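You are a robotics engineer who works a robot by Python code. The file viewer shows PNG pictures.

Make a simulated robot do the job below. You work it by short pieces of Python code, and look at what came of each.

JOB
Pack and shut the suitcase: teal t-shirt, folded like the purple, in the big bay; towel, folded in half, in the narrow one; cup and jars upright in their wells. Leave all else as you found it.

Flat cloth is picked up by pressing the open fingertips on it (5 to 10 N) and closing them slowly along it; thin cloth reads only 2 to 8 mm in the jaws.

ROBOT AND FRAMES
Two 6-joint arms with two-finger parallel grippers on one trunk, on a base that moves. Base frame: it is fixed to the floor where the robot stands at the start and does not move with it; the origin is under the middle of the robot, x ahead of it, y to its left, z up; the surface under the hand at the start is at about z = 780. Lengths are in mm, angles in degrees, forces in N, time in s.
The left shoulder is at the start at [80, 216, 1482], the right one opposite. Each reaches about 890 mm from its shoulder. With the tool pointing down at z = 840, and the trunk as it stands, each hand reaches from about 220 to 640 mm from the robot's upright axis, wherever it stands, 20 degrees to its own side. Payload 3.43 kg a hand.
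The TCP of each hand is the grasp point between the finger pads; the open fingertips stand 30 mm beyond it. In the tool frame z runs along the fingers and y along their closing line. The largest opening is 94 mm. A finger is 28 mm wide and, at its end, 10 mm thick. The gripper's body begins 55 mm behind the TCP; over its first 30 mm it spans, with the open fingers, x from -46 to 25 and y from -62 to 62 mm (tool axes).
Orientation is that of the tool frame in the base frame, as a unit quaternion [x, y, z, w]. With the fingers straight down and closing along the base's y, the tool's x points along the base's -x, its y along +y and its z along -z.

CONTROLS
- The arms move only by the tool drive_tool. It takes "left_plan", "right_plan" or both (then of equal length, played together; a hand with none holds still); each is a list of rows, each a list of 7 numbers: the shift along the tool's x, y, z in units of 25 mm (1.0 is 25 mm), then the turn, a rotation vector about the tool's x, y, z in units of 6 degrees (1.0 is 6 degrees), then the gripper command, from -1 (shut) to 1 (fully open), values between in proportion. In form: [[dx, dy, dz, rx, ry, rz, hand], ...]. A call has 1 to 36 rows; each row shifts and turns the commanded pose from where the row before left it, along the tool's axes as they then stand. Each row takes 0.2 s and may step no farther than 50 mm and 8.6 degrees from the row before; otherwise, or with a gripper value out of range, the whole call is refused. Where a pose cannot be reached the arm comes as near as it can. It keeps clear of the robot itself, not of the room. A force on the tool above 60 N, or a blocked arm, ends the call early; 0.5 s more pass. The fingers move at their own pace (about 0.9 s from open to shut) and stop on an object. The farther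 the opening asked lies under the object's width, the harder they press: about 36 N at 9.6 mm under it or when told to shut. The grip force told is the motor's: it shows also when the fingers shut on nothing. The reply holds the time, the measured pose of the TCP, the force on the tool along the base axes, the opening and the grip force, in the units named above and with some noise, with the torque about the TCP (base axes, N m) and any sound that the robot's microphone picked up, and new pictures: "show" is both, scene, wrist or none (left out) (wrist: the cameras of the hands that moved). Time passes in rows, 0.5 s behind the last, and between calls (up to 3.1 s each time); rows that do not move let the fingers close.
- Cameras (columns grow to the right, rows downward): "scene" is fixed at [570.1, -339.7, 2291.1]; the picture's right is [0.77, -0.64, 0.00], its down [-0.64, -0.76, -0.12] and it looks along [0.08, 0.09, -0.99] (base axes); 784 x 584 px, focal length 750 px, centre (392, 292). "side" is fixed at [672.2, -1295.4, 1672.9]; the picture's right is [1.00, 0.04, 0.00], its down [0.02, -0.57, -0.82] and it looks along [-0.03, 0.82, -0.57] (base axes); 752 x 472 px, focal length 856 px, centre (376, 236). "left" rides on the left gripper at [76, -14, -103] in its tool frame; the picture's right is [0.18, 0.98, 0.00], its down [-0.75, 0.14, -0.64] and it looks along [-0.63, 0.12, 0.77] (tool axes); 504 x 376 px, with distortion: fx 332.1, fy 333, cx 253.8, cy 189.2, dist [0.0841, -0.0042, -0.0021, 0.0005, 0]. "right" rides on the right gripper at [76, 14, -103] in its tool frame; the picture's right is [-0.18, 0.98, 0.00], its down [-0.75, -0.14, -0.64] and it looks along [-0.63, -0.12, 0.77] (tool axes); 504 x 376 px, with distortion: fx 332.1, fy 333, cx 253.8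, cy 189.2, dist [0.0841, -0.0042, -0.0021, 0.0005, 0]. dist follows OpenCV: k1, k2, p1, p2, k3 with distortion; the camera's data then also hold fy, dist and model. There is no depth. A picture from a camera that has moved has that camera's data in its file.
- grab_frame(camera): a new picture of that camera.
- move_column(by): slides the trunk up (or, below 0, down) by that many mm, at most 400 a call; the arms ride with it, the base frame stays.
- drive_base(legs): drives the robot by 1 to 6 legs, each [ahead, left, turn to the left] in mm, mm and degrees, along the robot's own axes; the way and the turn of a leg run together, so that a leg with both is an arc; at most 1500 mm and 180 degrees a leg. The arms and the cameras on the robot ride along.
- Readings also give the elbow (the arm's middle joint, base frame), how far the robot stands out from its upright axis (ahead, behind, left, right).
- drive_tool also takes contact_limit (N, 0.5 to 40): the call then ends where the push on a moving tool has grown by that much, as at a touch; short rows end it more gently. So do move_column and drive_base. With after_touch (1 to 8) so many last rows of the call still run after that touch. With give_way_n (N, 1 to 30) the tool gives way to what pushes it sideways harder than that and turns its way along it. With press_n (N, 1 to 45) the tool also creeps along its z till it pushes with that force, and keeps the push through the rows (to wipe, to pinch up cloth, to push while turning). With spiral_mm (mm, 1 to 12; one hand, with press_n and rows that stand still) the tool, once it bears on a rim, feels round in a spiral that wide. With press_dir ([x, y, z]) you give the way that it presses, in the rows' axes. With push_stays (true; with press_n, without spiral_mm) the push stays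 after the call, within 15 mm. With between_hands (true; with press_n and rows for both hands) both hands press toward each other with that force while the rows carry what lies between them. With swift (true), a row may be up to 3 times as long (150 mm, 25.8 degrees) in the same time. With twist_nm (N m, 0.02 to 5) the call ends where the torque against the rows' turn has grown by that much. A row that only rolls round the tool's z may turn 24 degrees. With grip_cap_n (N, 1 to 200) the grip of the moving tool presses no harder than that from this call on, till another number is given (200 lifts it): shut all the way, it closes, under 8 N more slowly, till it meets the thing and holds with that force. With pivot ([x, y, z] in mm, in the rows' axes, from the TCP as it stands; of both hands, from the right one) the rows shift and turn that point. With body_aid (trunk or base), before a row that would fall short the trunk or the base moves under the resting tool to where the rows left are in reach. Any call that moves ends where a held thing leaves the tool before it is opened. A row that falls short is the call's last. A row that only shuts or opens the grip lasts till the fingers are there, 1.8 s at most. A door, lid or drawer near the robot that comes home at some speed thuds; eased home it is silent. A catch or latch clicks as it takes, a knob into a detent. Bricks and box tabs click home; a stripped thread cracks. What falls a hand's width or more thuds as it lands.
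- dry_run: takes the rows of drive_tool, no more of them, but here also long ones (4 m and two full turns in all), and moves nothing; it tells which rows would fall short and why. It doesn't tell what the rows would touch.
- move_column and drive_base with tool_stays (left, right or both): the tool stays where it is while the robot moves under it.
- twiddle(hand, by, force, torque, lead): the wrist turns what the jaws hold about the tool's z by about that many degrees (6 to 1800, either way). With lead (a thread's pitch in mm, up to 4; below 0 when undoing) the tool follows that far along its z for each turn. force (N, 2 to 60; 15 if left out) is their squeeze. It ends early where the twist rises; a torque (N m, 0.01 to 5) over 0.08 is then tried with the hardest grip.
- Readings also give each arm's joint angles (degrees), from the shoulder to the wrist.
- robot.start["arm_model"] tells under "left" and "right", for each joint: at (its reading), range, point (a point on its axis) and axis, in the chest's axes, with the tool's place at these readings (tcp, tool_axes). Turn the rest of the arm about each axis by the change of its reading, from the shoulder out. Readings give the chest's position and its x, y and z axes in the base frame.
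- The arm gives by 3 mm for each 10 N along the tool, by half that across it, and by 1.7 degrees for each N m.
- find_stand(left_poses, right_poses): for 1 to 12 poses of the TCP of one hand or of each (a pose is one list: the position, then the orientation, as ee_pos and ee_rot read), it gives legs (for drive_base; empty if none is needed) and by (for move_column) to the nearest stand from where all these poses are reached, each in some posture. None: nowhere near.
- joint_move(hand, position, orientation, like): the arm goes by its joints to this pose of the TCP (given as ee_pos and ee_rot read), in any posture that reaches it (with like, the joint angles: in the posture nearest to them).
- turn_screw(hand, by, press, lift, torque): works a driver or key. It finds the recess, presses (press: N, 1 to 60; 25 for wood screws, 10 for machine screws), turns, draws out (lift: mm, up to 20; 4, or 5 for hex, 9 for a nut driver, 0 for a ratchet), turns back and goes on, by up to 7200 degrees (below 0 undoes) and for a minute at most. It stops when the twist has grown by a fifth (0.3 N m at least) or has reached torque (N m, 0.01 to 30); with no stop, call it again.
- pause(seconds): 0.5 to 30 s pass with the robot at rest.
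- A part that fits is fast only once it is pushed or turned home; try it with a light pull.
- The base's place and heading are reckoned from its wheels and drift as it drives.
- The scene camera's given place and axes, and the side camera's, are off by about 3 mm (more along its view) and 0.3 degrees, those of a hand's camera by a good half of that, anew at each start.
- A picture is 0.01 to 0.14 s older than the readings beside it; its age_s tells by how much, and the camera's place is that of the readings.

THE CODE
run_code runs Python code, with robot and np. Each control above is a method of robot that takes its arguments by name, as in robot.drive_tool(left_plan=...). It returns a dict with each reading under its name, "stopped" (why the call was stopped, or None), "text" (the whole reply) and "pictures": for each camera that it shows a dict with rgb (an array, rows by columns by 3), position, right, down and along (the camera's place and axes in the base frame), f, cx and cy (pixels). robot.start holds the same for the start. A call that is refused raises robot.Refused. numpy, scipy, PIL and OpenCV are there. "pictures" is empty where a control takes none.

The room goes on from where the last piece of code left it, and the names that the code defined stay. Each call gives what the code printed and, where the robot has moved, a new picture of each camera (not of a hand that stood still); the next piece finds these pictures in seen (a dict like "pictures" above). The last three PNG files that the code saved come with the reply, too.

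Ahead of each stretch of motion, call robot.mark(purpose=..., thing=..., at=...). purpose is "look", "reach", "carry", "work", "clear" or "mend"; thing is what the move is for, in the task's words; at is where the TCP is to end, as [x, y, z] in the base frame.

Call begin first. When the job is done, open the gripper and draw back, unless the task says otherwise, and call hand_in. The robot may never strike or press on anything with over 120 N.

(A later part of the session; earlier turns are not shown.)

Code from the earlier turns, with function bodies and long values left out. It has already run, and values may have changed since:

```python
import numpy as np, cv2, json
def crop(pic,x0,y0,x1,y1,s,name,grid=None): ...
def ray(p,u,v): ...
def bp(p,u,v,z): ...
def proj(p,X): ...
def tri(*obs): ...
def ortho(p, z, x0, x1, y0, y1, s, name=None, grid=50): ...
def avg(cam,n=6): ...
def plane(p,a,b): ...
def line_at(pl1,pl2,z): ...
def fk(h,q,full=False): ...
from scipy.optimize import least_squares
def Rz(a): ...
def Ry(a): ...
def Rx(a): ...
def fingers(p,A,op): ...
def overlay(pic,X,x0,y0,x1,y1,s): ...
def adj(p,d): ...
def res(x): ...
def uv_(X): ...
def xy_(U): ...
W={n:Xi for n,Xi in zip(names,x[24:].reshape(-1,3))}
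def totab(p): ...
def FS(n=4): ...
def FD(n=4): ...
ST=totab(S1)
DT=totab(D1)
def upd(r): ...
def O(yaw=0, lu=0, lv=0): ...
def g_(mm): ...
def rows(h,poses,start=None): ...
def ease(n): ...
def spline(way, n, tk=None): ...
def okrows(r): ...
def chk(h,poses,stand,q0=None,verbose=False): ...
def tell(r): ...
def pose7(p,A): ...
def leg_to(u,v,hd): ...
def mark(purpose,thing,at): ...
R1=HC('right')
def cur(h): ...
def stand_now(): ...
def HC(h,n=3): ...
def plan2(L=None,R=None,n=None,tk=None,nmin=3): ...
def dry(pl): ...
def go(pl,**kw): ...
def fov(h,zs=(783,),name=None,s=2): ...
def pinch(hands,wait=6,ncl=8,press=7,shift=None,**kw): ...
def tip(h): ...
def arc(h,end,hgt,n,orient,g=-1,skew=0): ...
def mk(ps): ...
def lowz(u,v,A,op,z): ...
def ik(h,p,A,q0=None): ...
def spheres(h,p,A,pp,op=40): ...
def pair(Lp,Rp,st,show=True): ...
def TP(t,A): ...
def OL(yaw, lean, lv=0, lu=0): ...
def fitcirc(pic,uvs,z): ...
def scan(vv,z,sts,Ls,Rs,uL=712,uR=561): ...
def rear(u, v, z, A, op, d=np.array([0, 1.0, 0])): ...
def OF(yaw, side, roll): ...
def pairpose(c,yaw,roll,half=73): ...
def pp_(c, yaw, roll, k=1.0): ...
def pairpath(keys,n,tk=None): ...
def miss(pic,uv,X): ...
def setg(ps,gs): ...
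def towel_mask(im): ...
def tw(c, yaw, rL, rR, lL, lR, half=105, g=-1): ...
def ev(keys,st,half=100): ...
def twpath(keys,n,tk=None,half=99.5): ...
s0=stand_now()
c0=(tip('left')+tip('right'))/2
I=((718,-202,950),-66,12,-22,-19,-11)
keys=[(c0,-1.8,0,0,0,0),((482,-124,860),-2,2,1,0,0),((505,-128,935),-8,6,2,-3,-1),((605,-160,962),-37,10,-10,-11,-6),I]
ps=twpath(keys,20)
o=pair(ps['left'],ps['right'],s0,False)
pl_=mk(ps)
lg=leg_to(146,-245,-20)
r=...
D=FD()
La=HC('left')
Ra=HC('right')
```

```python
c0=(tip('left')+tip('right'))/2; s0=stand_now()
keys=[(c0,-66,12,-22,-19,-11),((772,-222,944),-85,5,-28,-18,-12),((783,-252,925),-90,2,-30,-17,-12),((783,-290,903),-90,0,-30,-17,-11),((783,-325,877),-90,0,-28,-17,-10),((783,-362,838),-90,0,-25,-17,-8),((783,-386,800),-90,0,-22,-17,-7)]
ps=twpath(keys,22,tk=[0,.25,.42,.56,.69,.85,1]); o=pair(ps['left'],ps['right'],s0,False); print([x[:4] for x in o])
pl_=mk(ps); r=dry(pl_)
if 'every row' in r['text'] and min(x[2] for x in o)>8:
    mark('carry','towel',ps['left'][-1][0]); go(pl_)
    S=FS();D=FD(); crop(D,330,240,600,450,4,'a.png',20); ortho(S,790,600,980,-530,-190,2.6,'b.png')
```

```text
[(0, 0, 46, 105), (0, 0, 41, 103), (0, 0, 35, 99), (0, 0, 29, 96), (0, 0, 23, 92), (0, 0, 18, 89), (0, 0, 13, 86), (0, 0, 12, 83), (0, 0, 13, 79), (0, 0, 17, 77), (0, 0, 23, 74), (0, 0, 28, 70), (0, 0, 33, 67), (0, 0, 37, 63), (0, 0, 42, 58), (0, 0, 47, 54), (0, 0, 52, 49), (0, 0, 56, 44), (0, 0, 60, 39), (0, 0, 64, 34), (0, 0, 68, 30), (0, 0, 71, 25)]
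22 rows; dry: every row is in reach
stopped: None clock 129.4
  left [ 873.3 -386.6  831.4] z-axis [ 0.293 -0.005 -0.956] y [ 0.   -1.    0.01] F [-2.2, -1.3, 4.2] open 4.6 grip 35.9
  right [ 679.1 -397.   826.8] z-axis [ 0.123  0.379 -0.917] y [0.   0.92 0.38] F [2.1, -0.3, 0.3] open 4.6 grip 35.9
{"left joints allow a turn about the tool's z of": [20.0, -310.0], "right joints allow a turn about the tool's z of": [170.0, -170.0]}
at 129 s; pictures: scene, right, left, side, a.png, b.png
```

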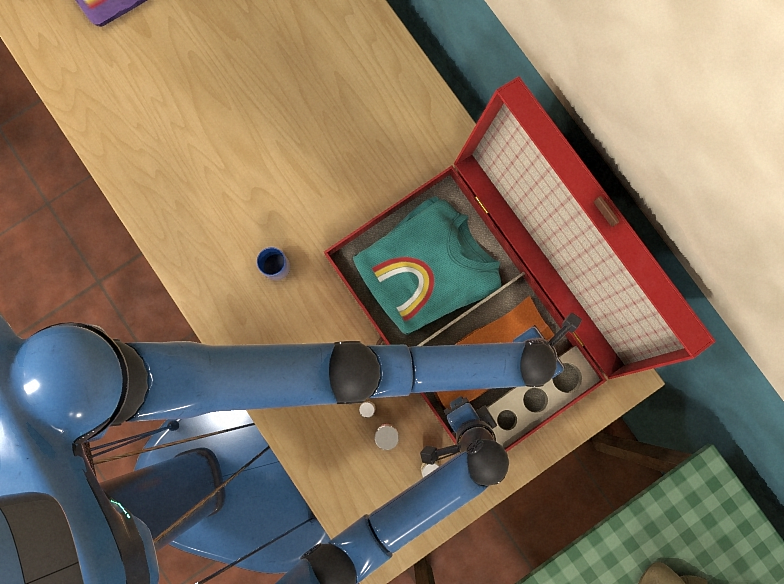

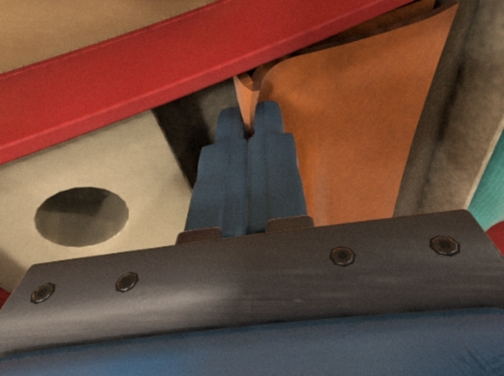

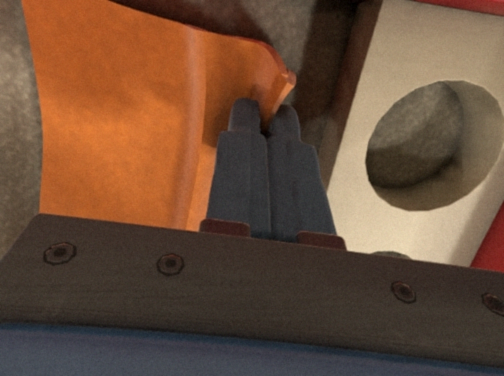

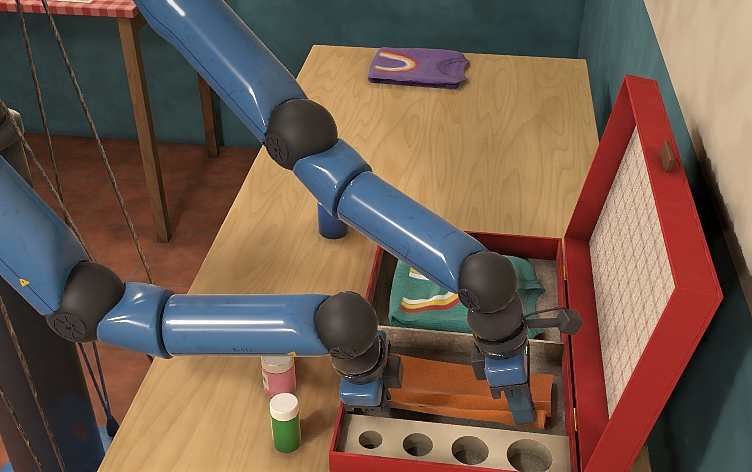

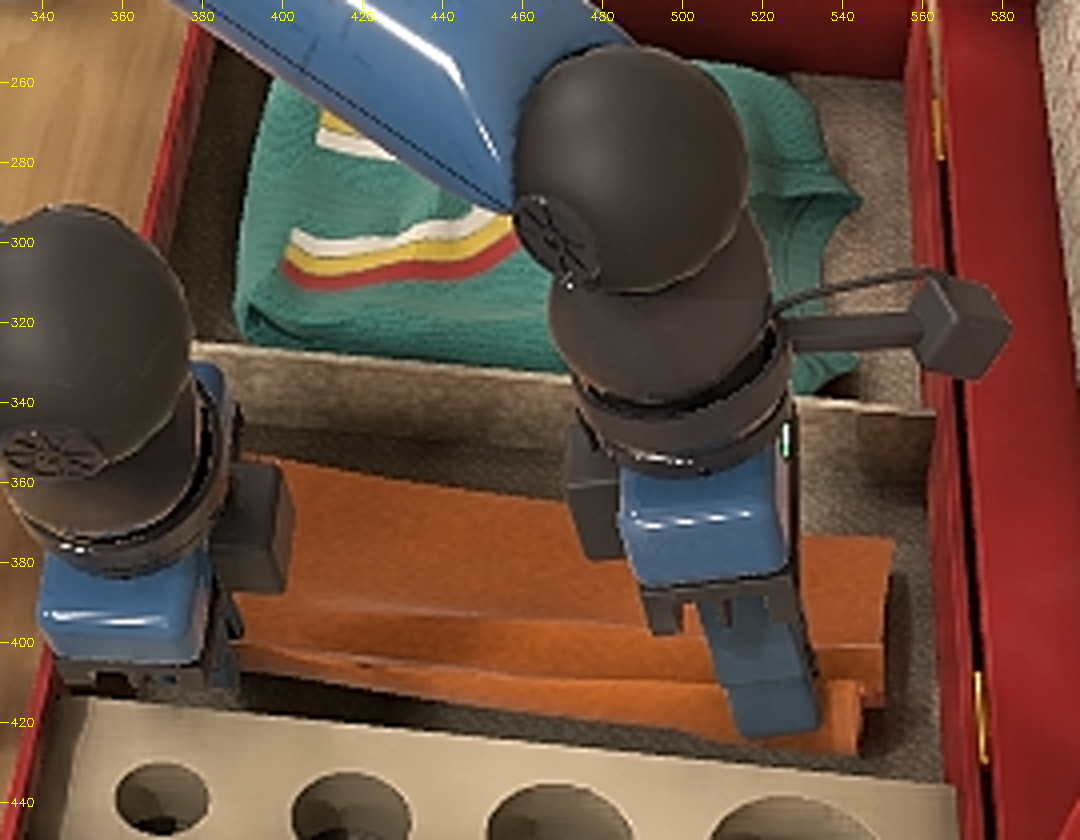

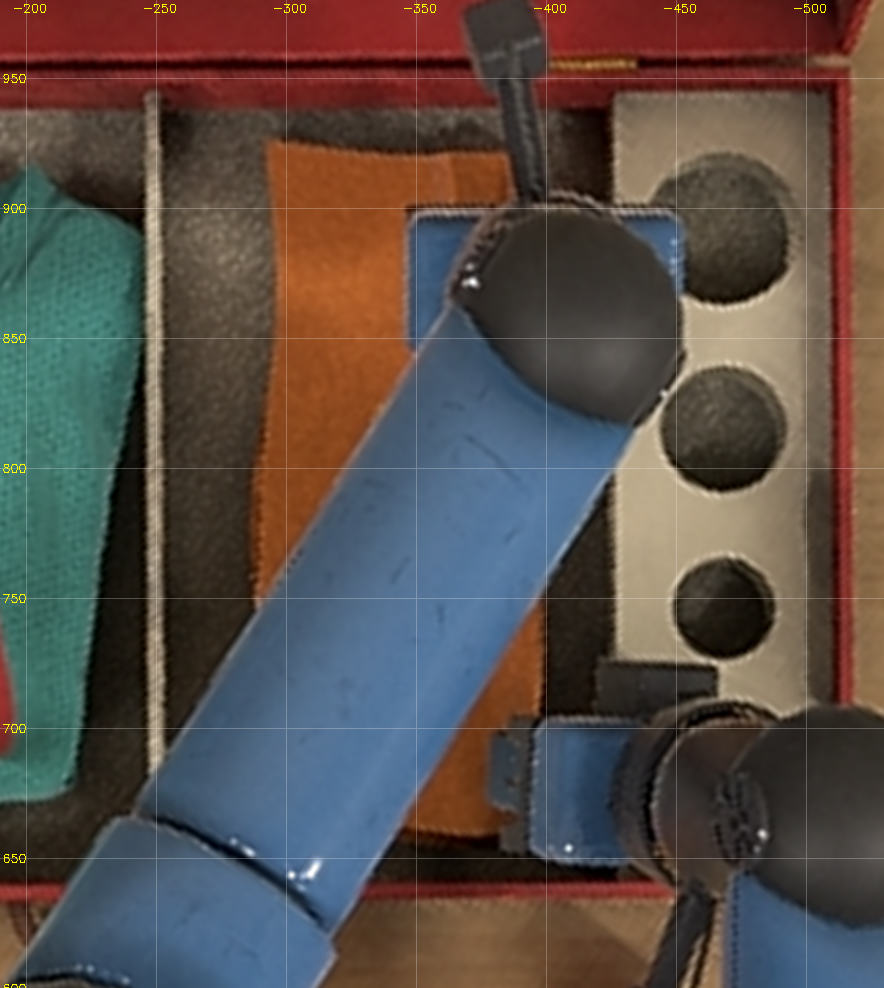

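```python
La=HC('left',5);Ra=HC('right',5);D=FD(8)
def bright(p,g=0.7):
    q=dict(p); q['rgb']=(255*(p['rgb']/255.)**g).astype(np.uint8); return q
crop(bright(La),10,0,340,230,4,'a.png',20);crop(bright(Ra),200,0,504,230,4,'b.png',20);crop(bright(D),480,360,580,440,12,'c.png',10)
```

```text
at 129 s; pictures: a.png, b.png, c.png
```

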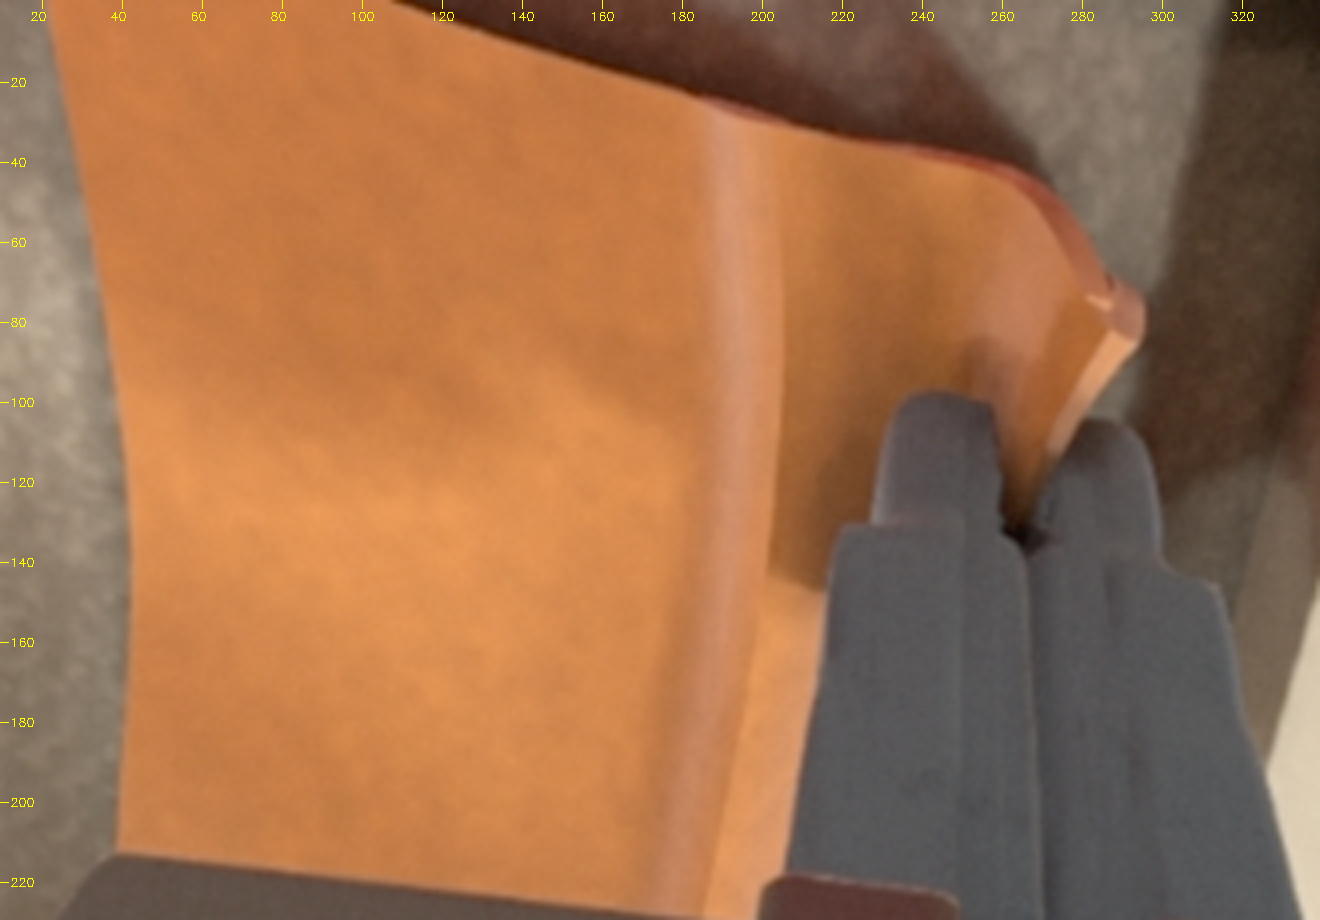

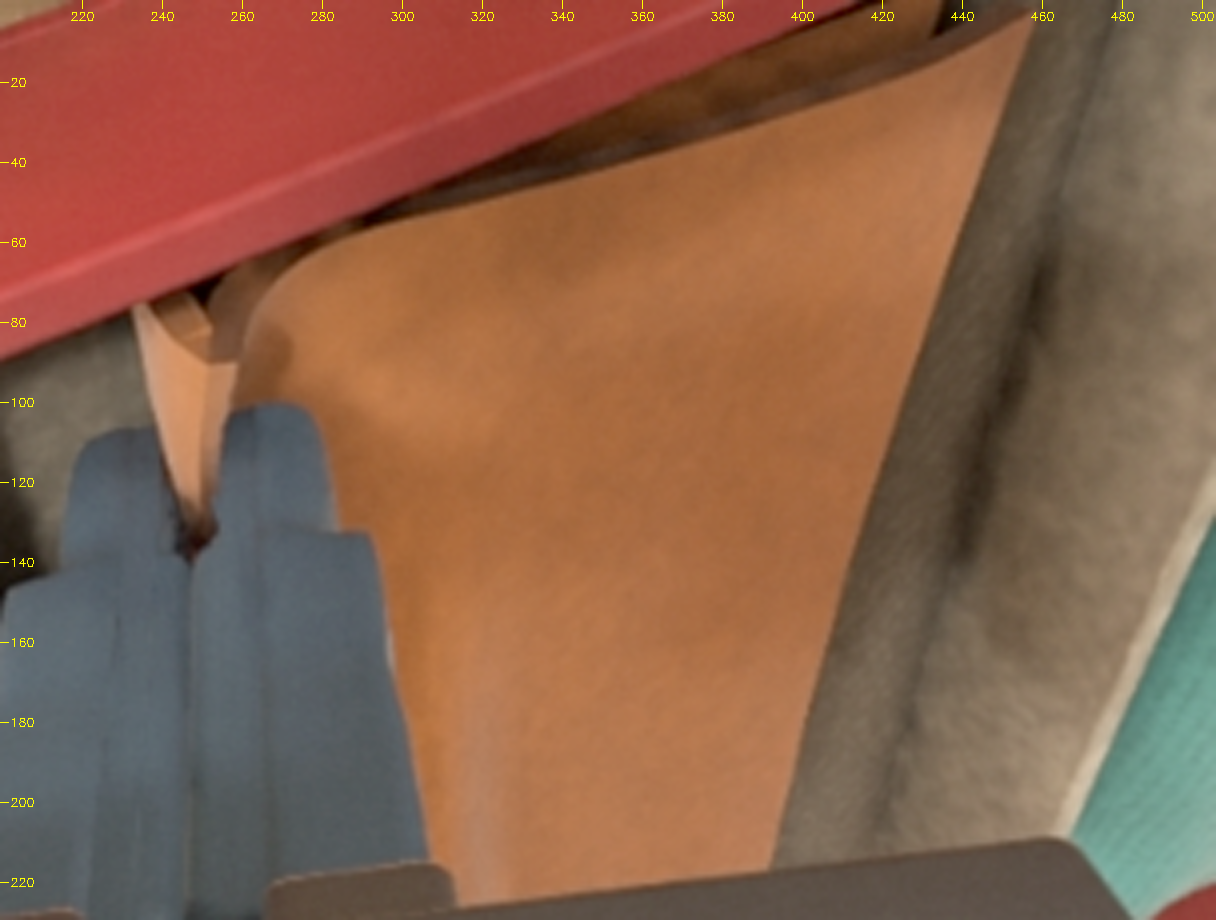

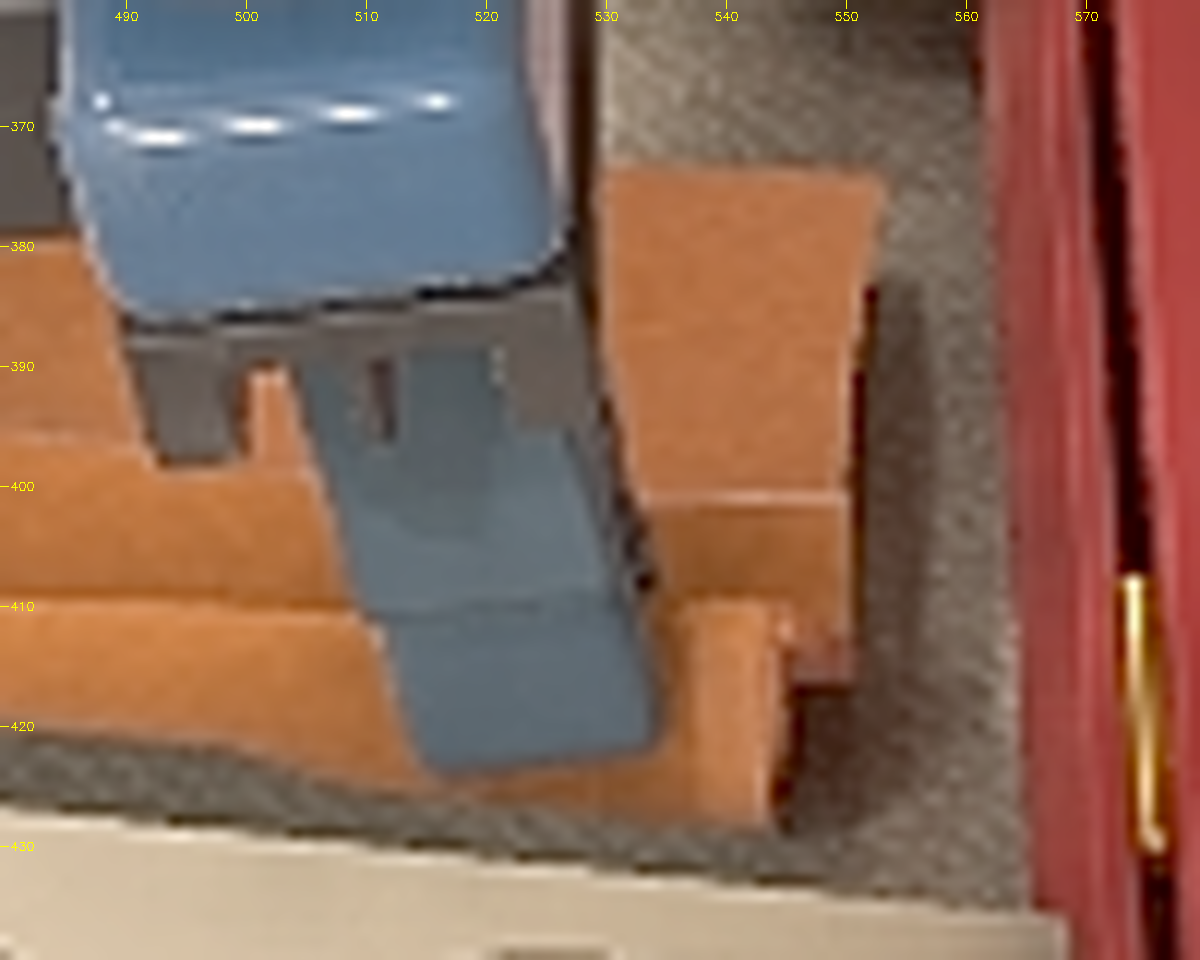

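```python
c0=(tip('left')+tip('right'))/2
keys=[(c0,-90,0,-22,-17,-7),((782,-398,819),-90,-2,-22,-18,-7)]
ps=twpath(keys,4); o=pair(ps['left'],ps['right'],stand_now(),False); print([x[:4] for x in o])
pl_=mk(ps); r=dry(pl_)
if 'every row' in r['text']:
    mark('work','towel',ps['left'][-1][0]); go(pl_)
    La=HC('left',5);Ra=HC('right',5);D=FD(8)
    crop(bright(La),10,0,340,230,3,'a.png',20);crop(bright(Ra),200,0,504,230,3,'b.png',20);crop(bright(D),370,330,580,440,7,'c.png',10)
```

```text
[(0, 0, 69, 27), (0, 0, 67, 27), (0, 0, 64, 27), (0, 0, 63, 28)]
4 rows; dry: every row is in reach
stopped: None clock 130.6
  left [ 872.3 -399.   844.9] z-axis [ 0.311  0.033 -0.95 ] y [-0.   -1.   -0.04] F [-2.3, -1.2, -1.7] open 4.6 grip 36.2
  right [ 679.3 -409.   845.9] z-axis [ 0.123  0.366 -0.923] y [-0.    0.93  0.37] F [1.1, 0.0, -4.0] open 4.6 grip 35.9
{"left joints allow a turn about the tool's z of": [20.0, -310.0], "right joints allow a turn about the tool's z of": [170.0, -170.0]}
at 131 s; pictures: scene, right, left, side, a.png, b.png, c.png
```

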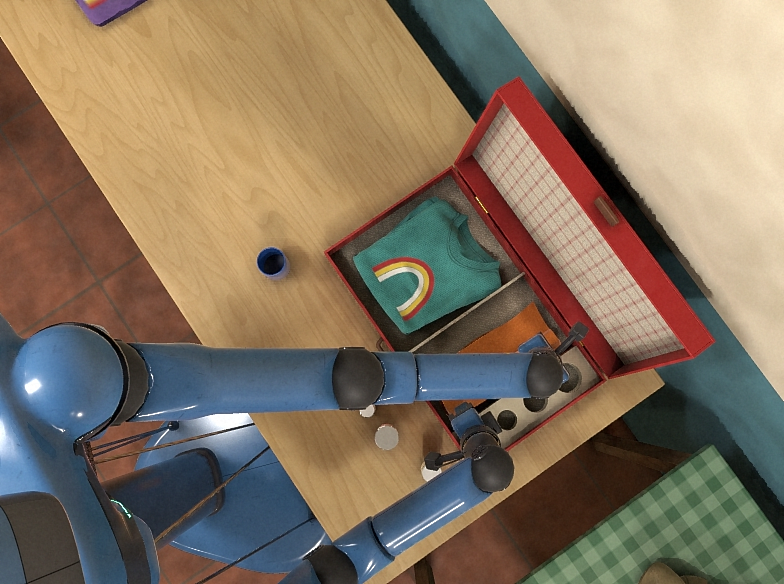

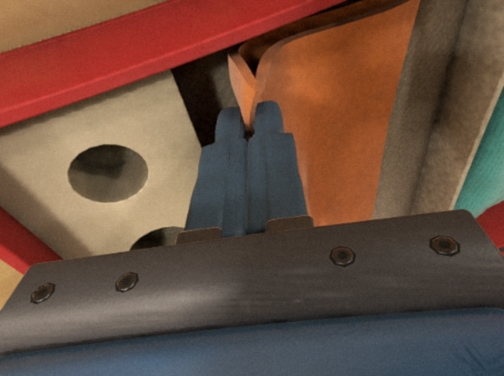

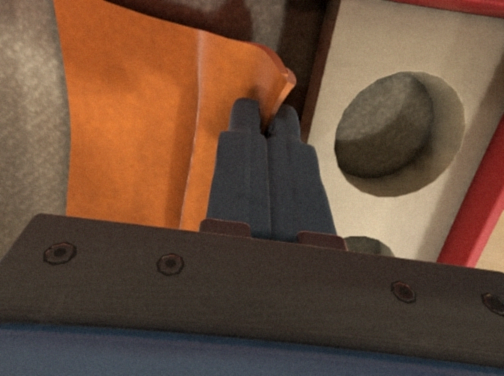

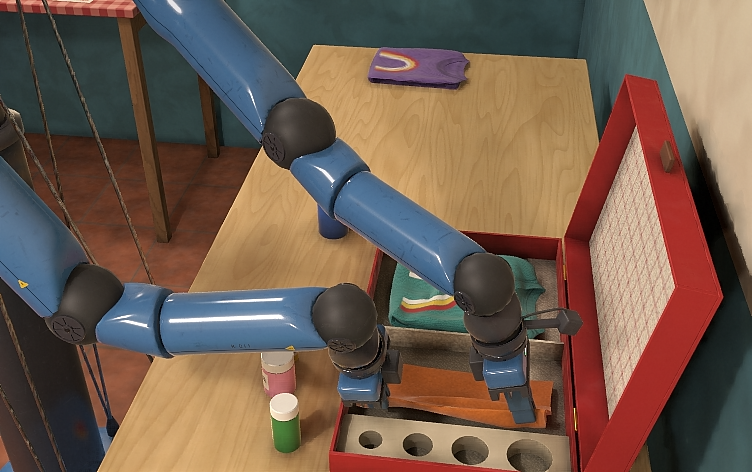

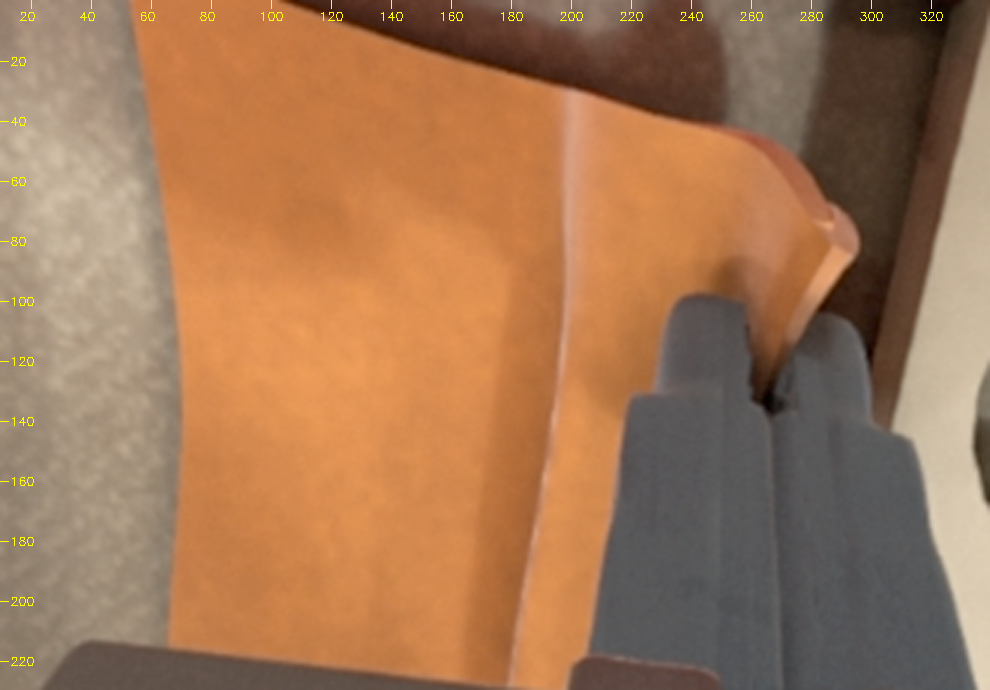

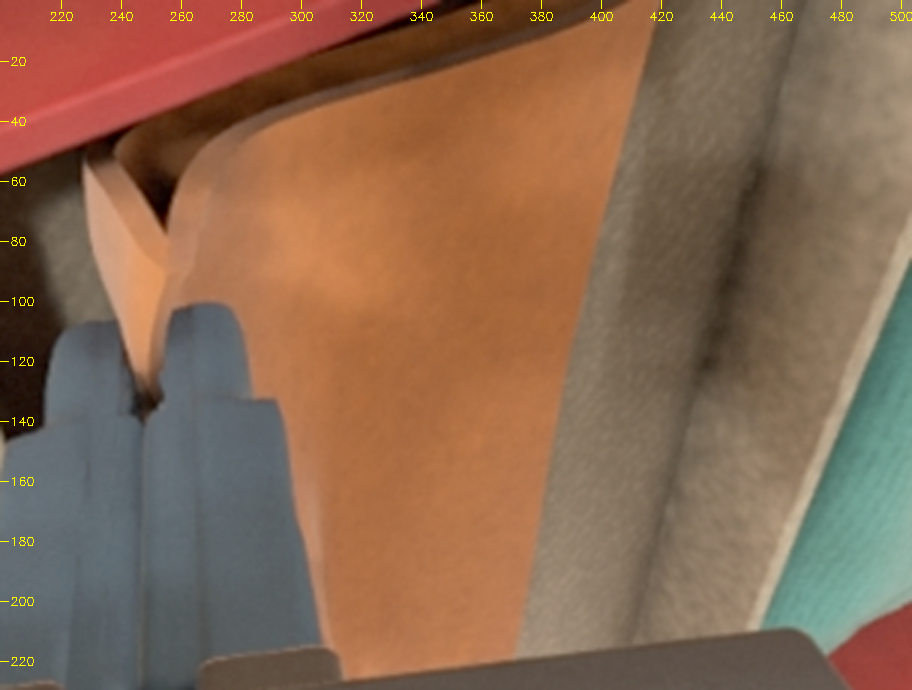

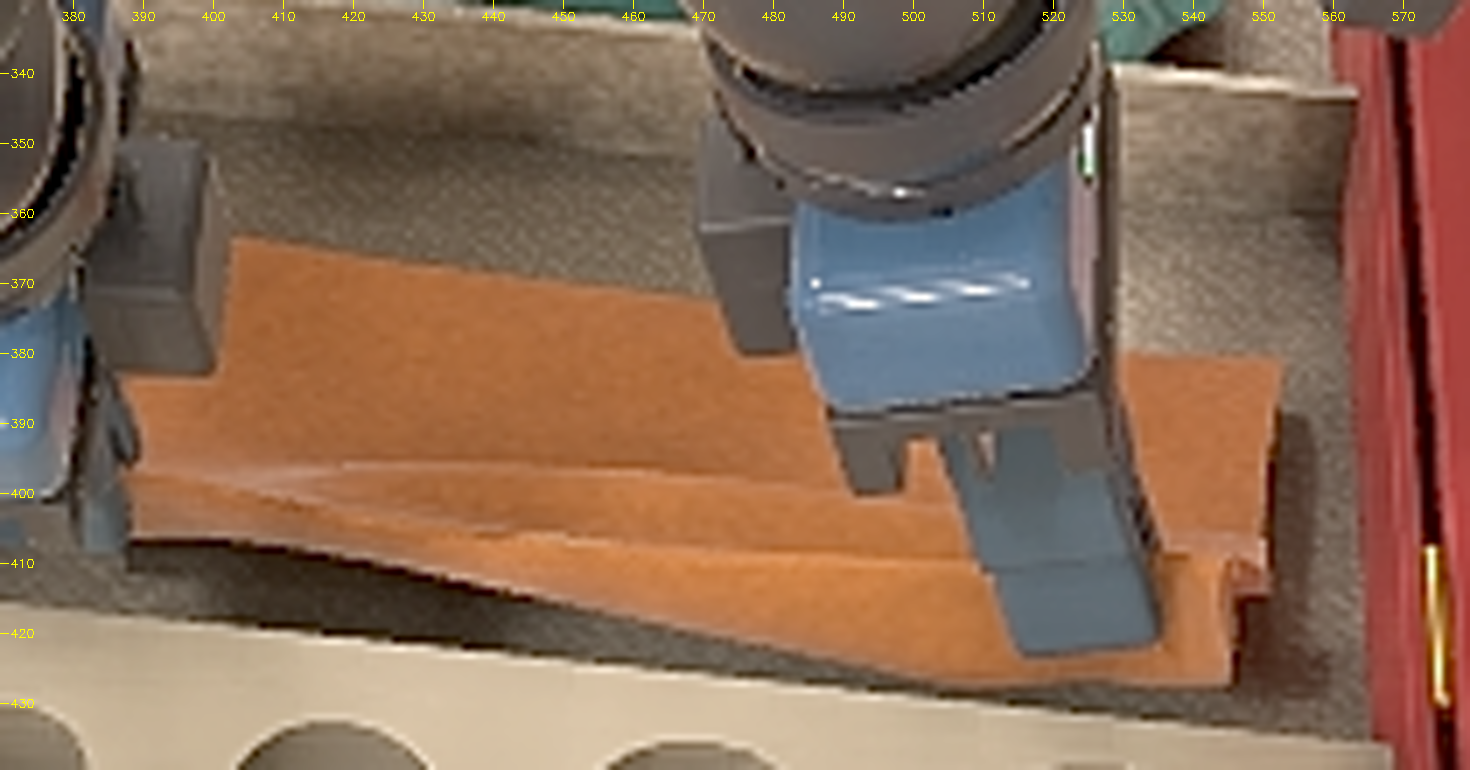

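```python
c0=(tip('left')+tip('right'))/2
keys=[(c0,-90,-2,-22,-18,-7),((783,-386,803),-90,0,-18,-17,-7),((783,-385,803),-90,0,-13,-17,-7),((783,-392,812),-90,-1,-13,-18,-7),((780,-398,835),-90,-1,-14,-18,-7),((765,-398,880),-90,0,-18,-18,-7)]
ps=twpath(keys,15,tk=[0,.2,.42,.58,.76,1]); gs=[-1,-1,-1,-1]+[g_(x) for x in(16,26,26,26,26,26,26,26,26,26,26)]; ps=setg(ps,gs)
for h in ps: print(h,[(round(fingers(p,A,(g+1)*47)[:,1].min()),round(fingers(p,A,(g+1)*47)[:,2].min())) for p,A,g in ps[h]])
o=pair(ps['left'],ps['right'],stand_now(),False); print([x[:4] for x in o])
pl_=mk(ps); r=dry(pl_)
if 'every row' in r['text'] and min(x[2] for x in o)>8:
    mark('clear','towel',ps['left'][-1][0]); go(pl_)
    La=HC('left',5);Ra=HC('right',5);D=FD(8);S=FS()
    crop(bright(D),340,330,580,440,6,'c.png',10); ortho(S,790,600,980,-530,-190,2.6,'b.png')
```

```text
left [(-405, 809), (-402, 805), (-398, 801), (-396, 799), (-403, 799), (-408, 799), (-409, 799), (-413, 805), (-417, 812), (-420, 823), (-421, 835), (-421, 847), (-421, 859), (-421, 869), (-421, 876)]
right [(-405, 809), (-402, 804), (-398, 800), (-396, 798), (-403, 797), (-408, 796), (-408, 797), (-413, 802), (-417, 810), (-420, 821), (-421, 833), (-421, 844), (-421, 855), (-420, 865), (-420, 871)]
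[(0, 0, 63, 27), (0, 0, 63, 28), (0, 0, 60, 28), (0, 0, 56, 28), (0, 0, 48, 28), (0, 0, 40, 28), (0, 0, 38, 28), (0, 0, 35, 29), (0, 0, 35, 31), (0, 0, 37, 35), (0, 0, 40, 40), (0, 0, 40, 45), (0, 0, 37, 49), (0, 0, 35, 53), (0, 0, 34, 55)]
15 rows; dry: every row is in reach
stopped: None clock 133.9
  left [ 855.  -397.3  908.7] z-axis [ 0.306  0.004 -0.952] y [ 0. -1. -0.] F [2.2, -2.1, -2.1] open 26.2 grip 0.0
  right [ 661.3 -407.1  909.6] z-axis [ 0.121  0.301 -0.946] y [0.   0.95 0.3 ] F [0.5, 0.0, -2.8] open 26.2 grip 0.1
{"left joints allow a turn about the tool's z of": [20.0, -320.0], "right joints allow a turn about the tool's z of": [80.0, -180.0]}
at 134 s; pictures: scene, right, left, side, c.png, b.png
```

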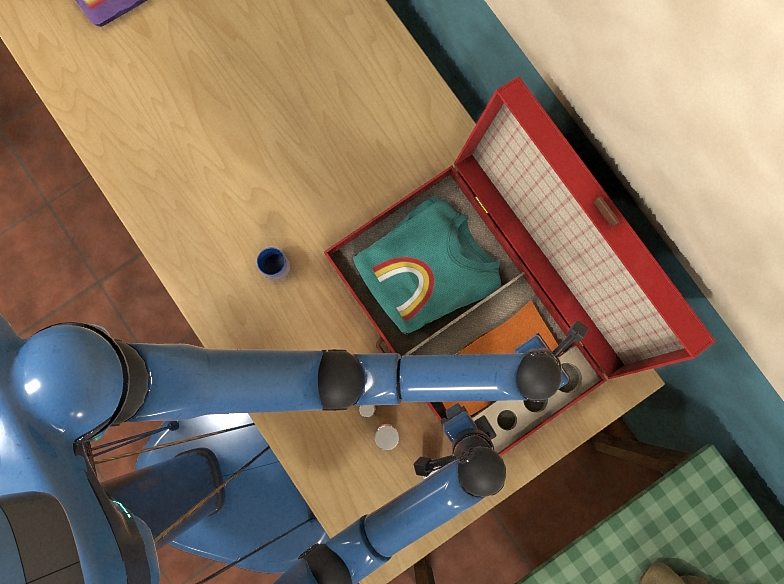

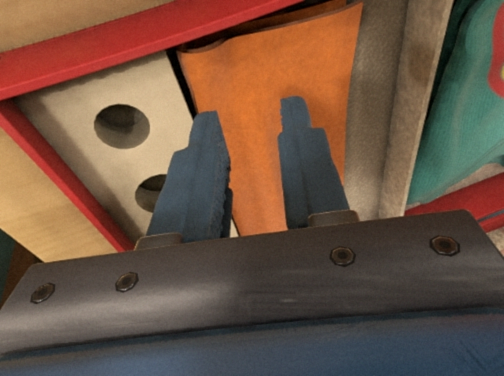

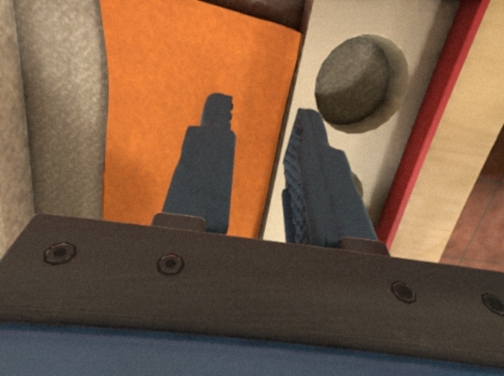

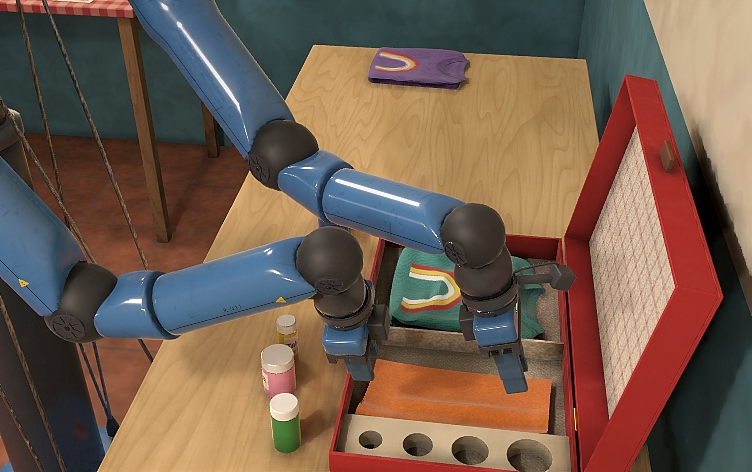

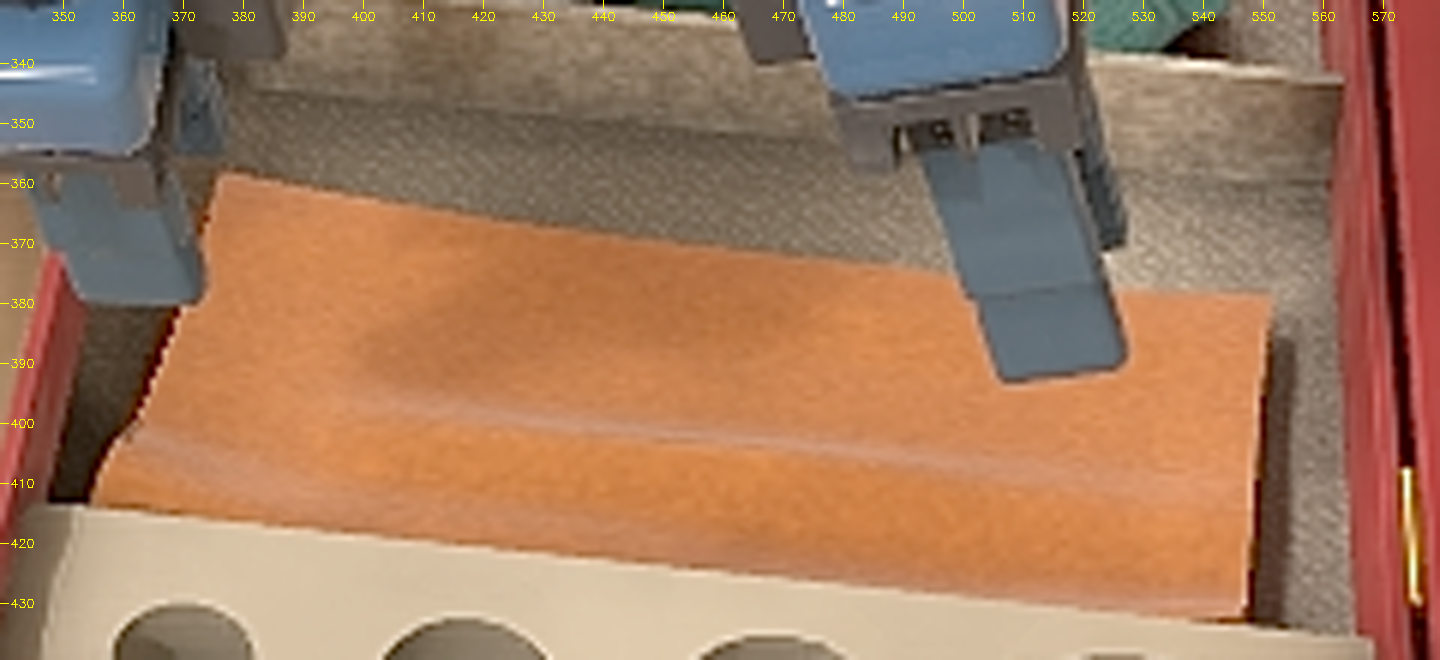

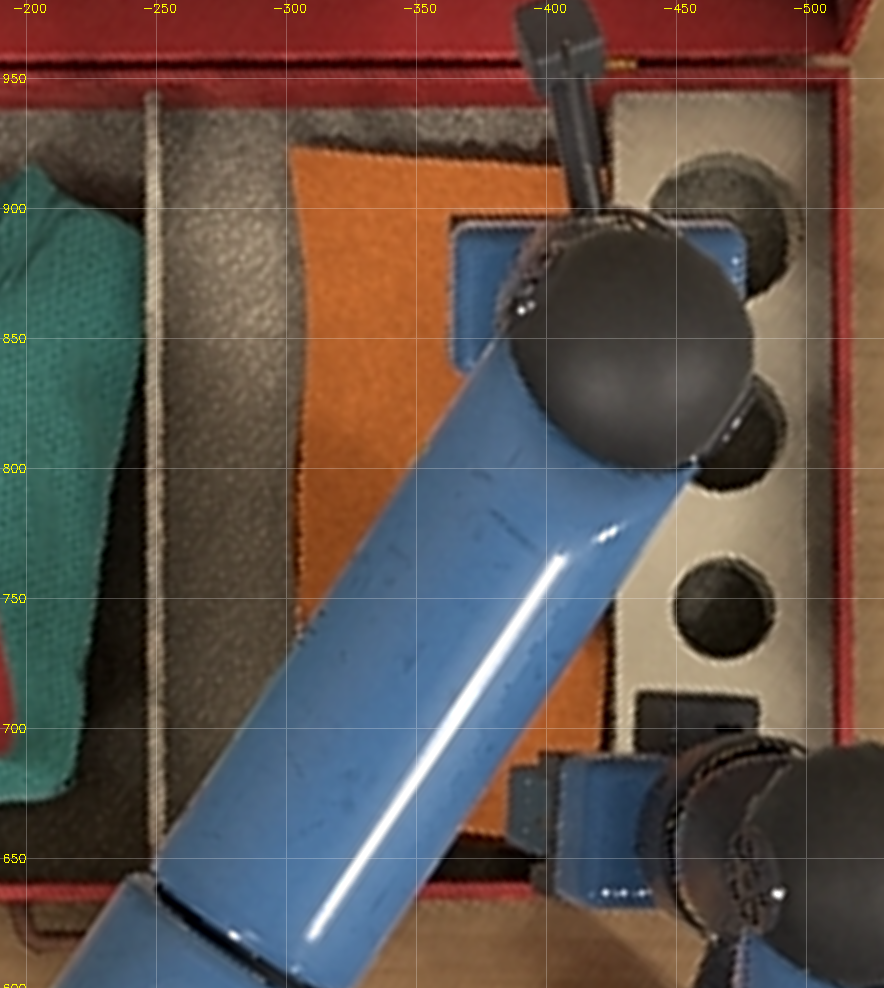

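```python
from scipy.ndimage import map_coordinates, gaussian_filter, gaussian_filter1d
def circ_edge(pic,c,z,r,band=3.,ang=(0,360),n=72,sign=0,it=3,chan=None):
    img=pic['rgb'].astype(float); img=gaussian_filter(img,(0.6,0.6,0)); c=np.array(c,float)
    H_,W_=img.shape[:2]
    for k in range(it):
        th=np.radians(np.linspace(*ang,n,endpoint=False)); rr=np.linspace(-band,band,41); Pts=[]
        for t in th:
            e=np.array([np.cos(t),np.sin(t)]); X=np.c_[c+np.outer(r+rr,e),np.full(41,z)]; q=proj(pic,X)
            if q[:,0].min()<1 or q[:,1].min()<1 or q[:,0].max()>W_-2 or q[:,1].max()>H_-2: continue
            v=np.stack([map_coordinates(img[...,j],[q[:,1],q[:,0]],order=1) for j in range(3)],1)
            g=gaussian_filter1d(v,2,axis=0,order=1); m=np.linalg.norm(g,axis=1) if not sign else sign*g.sum(1)
            i=np.argmax(m[2:-2])+2
            if m[i]>0.3: Pts.append(X[i,:2])
        Pts=np.array(Pts)
        s=least_squares(lambda x:np.linalg.norm(Pts-x[:2],axis=1)-x[2],np.r_[c,r],loss='cauchy',f_scale=.3); c,r=s.x[:2],s.x[2]; band=max(band*.7,1.6)
    return c.round(2),round(2*r,2),round(float(np.median(np.abs(s.fun))),2),len(Pts)
WC={1:(682,-465),2:(744,-465.5),3:(812,-465.5),4:(888,-465.5)};WD={1:31,2:39,3:47,4:58}
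for k in WC: print('well',k,'scene',circ_edge(ST,WC[k],810.5,WD[k]/2,sign=1,band=4),'side',circ_edge(DT,WC[k],810.5,WD[k]/2,sign=1,band=4))
print('hand w4',circ_edge(La,(890,-466),810.5,29,sign=1,band=5),'w1',circ_edge(Ra,(683,-465),810.5,15.5,sign=1,band=4))
for n,c,z,r in(('yellow',(531.4,-295.3),852,14),('pink',(533,-360.6),844.5,22),('green',(567.4,-461.4),857,17.5),('cup',(537.5,45.2),850,26)):
    print(n,circ_edge(ST,c,z,r,sign=-1,band=3),circ_edge(DT,c,z,r,band=2.5))
R1w=dict(R1); R1w['position']=R1['position']-[2,4,0]
print(circ_edge(R1w,(531.4,-296),852,14,sign=-1),circ_edge(R1w,(533,-360),844.5,22,sign=-1))
```

```text
well 1 scene (array([ 681.58, -466.45]), np.float64(30.55), 0.16, 72) side (array([ 681.33, -465.93]), np.float64(31.01), 0.18, 72)
well 2 scene (array([ 743.96, -465.85]), np.float64(38.54), 0.19, 72) side (array([ 743.61, -465.6 ]), np.float64(39.1), 0.19, 72)
well 3 scene (array([ 812.02, -465.79]), np.float64(47.6), 0.23, 72) side (array([ 811.68, -465.48]), np.float64(48.11), 0.21, 72)
well 4 scene (array([ 888.11, -465.46]), np.float64(57.93), 0.24, 69) side (array([ 887.64, -464.96]), np.float64(57.94), 0.17, 55)
hand w4 (array([ 888.78, -465.28]), np.float64(58.63), 0.12, 72) w1 (array([ 681.07, -463.49]), np.float64(30.97), 0.09, 72)
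yellow (array([ 531.67, -295.14]), np.float64(28.1), 0.26, 72) (array([ 530.63, -295.62]), np.float64(28.47), 0.46, 72)
pink (array([ 533.14, -359.88]), np.float64(45.49), 0.34, 72) (array([ 532.85, -360.69]), np.float64(45.96), 0.36, 70)
green (array([ 567.  , -460.78]), np.float64(36.44), 0.26, 72) (array([ 566.71, -460.38]), np.float64(34.85), 0.3, 72)
cup (array([537.64,  46.09]), np.float64(60.82), 0.5, 56) (array([536.98,  44.83]), np.float64(51.45), 0.52, 72)
(array([ 532.25, -296.88]), np.float64(28.67), 0.16, 72) (array([ 533.36, -360.68]), np.float64(45.43), 0.13, 72)
at 134 s; pictures: none, as the robot has not moved
```

```python
OBJ={'cup':((537.5,45.2),851,4),'pink':((533.1,-360.2),845,3),'green':((567,-460.7),857.5,2),'yellow':((531.4,-295.5),852.5,1)}
WC={1:(681.5,-466),2:(743.8,-465.7),3:(811.9,-465.6),4:(888,-465.3)}
for st in ((146,-165,22,1327),(146,-165,22,1370),(146,-165,22,1400),(135,-165,15,1370)):
  for ln in(15,25):
    print(st,ln)
    for n,(c,top,k) in OBJ.items():
        A=O(0,ln); ps_=[TP((*c,826),A),TP((*c,826+85),A),TP((*WC[k],826+60),A),TP((*WC[k],830),A)]
        o=chk('right',ps_,st); print('   ',n,[(round(e),round(q[3]),round(q[5])) for e,q,p in o],((o[1][2][3]-[st[0],st[1],0])@Rz(st[2])).round())
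print('tab',tri((ST,597,199.5),(DT,663.5,141)),tri((ST,612,225),(DT,668,160)))
crop(ST,575,180,635,240,12,'a.png',5);crop(DT,645,125,695,185,12,'b.png',5)
```

```text
(146, -165, 22, 1327) 15
    cup [(0, 99, -103), (10, 109, -114), (0, 76, -94), (0, 68, -85)] [ 173. -128.  986.]
    pink [(0, 136, -93), (15, 146, -113), (0, 95, -102), (0, 88, -93)] [   2. -170.  974.]
    green [(0, 128, -99), (6, 140, -114), (0, 109, -107), (0, 102, -97)] [  58. -187.  965.]
    yellow [(0, 136, -93), (14, 146, -113), (0, 120, -110), (0, 113, -99)] [  -9. -202.  974.]
(146, -165, 22, 1327) 25
    cup [(0, 100, -98), (0, 110, -112), (0, 84, -87), (0, 77, -78)] [ 158. -128.  982.]
    pink [(0, 137, -77), (28, 146, -94), (0, 102, -93), (0, 94, -84)] [ -39. -136.  992.]
    green [(0, 130, -87), (0, 143, -105), (0, 114, -97), (0, 107, -87)] [  43. -154.  970.]
    yellow [(0, 137, -78), (27, 146, -95), (0, 124, -99), (0, 117, -88)] [ -61. -207.  991.]
(146, -165, 22, 1370) 15
    cup [(0, 92, -96), (0, 104, -110), (0, 70, -87), (0, 60, -77)] [ 167. -134. 1026.]
    pink [(0, 129, -85), (0, 143, -102), (0, 90, -95), (0, 82, -86)] [ -30. -151. 1029.]
    green [(0, 122, -91), (0, 134, -107), (0, 104, -99), (0, 96, -90)] [  49. -174. 1010.]
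    yellow [(0, 129, -85), (0, 143, -102), (0, 115, -102), (0, 107, -92)] [ -45. -196. 1028.]
(146, -165, 22, 1370) 25
    cup [(0, 93, -92), (0, 105, -105), (0, 79, -80), (0, 69, -70)] [ 148. -140. 1020.]
    pink [(0, 130, -69), (0, 144, -85), (0, 96, -86), (0, 88, -76)] [ -68. -120. 1051.]
    green [(0, 123, -79), (0, 137, -95), (0, 109, -89), (0, 101, -79)] [  32. -136. 1018.]
    yellow [(0, 130, -70), (0, 144, -86), (0, 119, -91), (0, 110, -81)] [ -93. -199. 1050.]
(146, -165, 22, 1400) 15
    cup [(0, 87, -91), (0, 100, -105), (0, 65, -82), (0, 53, -71)] [ 160. -140. 1053.]
    pink [(0, 124, -79), (0, 138, -95), (0, 86, -90), (0, 76, -80)] [ -39. -146. 1063.]
    green [(0, 116, -85), (0, 130, -101), (0, 100, -94), (0, 91, -84)] [  42. -164. 1042.]
    yellow [(0, 124, -80), (0, 138, -96), (0, 111, -96), (0, 102, -86)] [ -55. -194. 1062.]
(146, -165, 22, 1400) 25
    cup [(0, 88, -87), (0, 101, -100), (0, 74, -75), (0, 63, -64)] [ 142. -146. 1048.]
    pink [(0, 124, -64), (0, 139, -79), (0, 92, -81), (0, 83, -71)] [ -73. -117. 1085.]
    green [(0, 118, -74), (0, 132, -90), (0, 105, -84), (0, 96, -74)] [  27. -128. 1051.]
    yellow [(0, 124, -65), (0, 139, -80), (0, 114, -85), (0, 105, -75)] [ -99. -199. 1084.]
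(135, -165, 15, 1370) 15
    cup [(0, 86, -94), (0, 97, -108), (0, 60, -83), (0, 48, -72)] [ 179. -108. 1037.]
    pink [(0, 126, -87), (0, 139, -104), (0, 83, -93), (0, 74, -83)] [  -8. -188. 1018.]
    green [(0, 119, -91), (0, 131, -107), (0, 98, -98), (0, 90, -88)] [  57. -196. 1007.]
    yellow [(0, 125, -88), (0, 138, -105), (0, 110, -101), (0, 102, -91)] [  -5. -217. 1016.]
(135, -165, 15, 1370) 25
    cup [(0, 87, -89), (0, 99, -102), (0, 71, -76), (0, 60, -66)] [ 158. -115. 1029.]
    pink [(0, 127, -72), (0, 141, -88), (0, 90, -84), (0, 82, -74)] [ -54. -173. 1034.]
    green [(0, 121, -78), (0, 134, -95), (0, 104, -88), (0, 96, -78)] [  27. -166. 1013.]
    yellow [(0, 127, -73), (0, 141, -90), (0, 115, -90), (0, 106, -80)] [ -52. -225. 1031.]
tab (array([1022.1, -228. , 1150.7]), [0.4, 0.4]) (array([1020.2, -273.6, 1148.5]), [2.3, 2.3])
at 134 s; pictures: a.png, b.png
```

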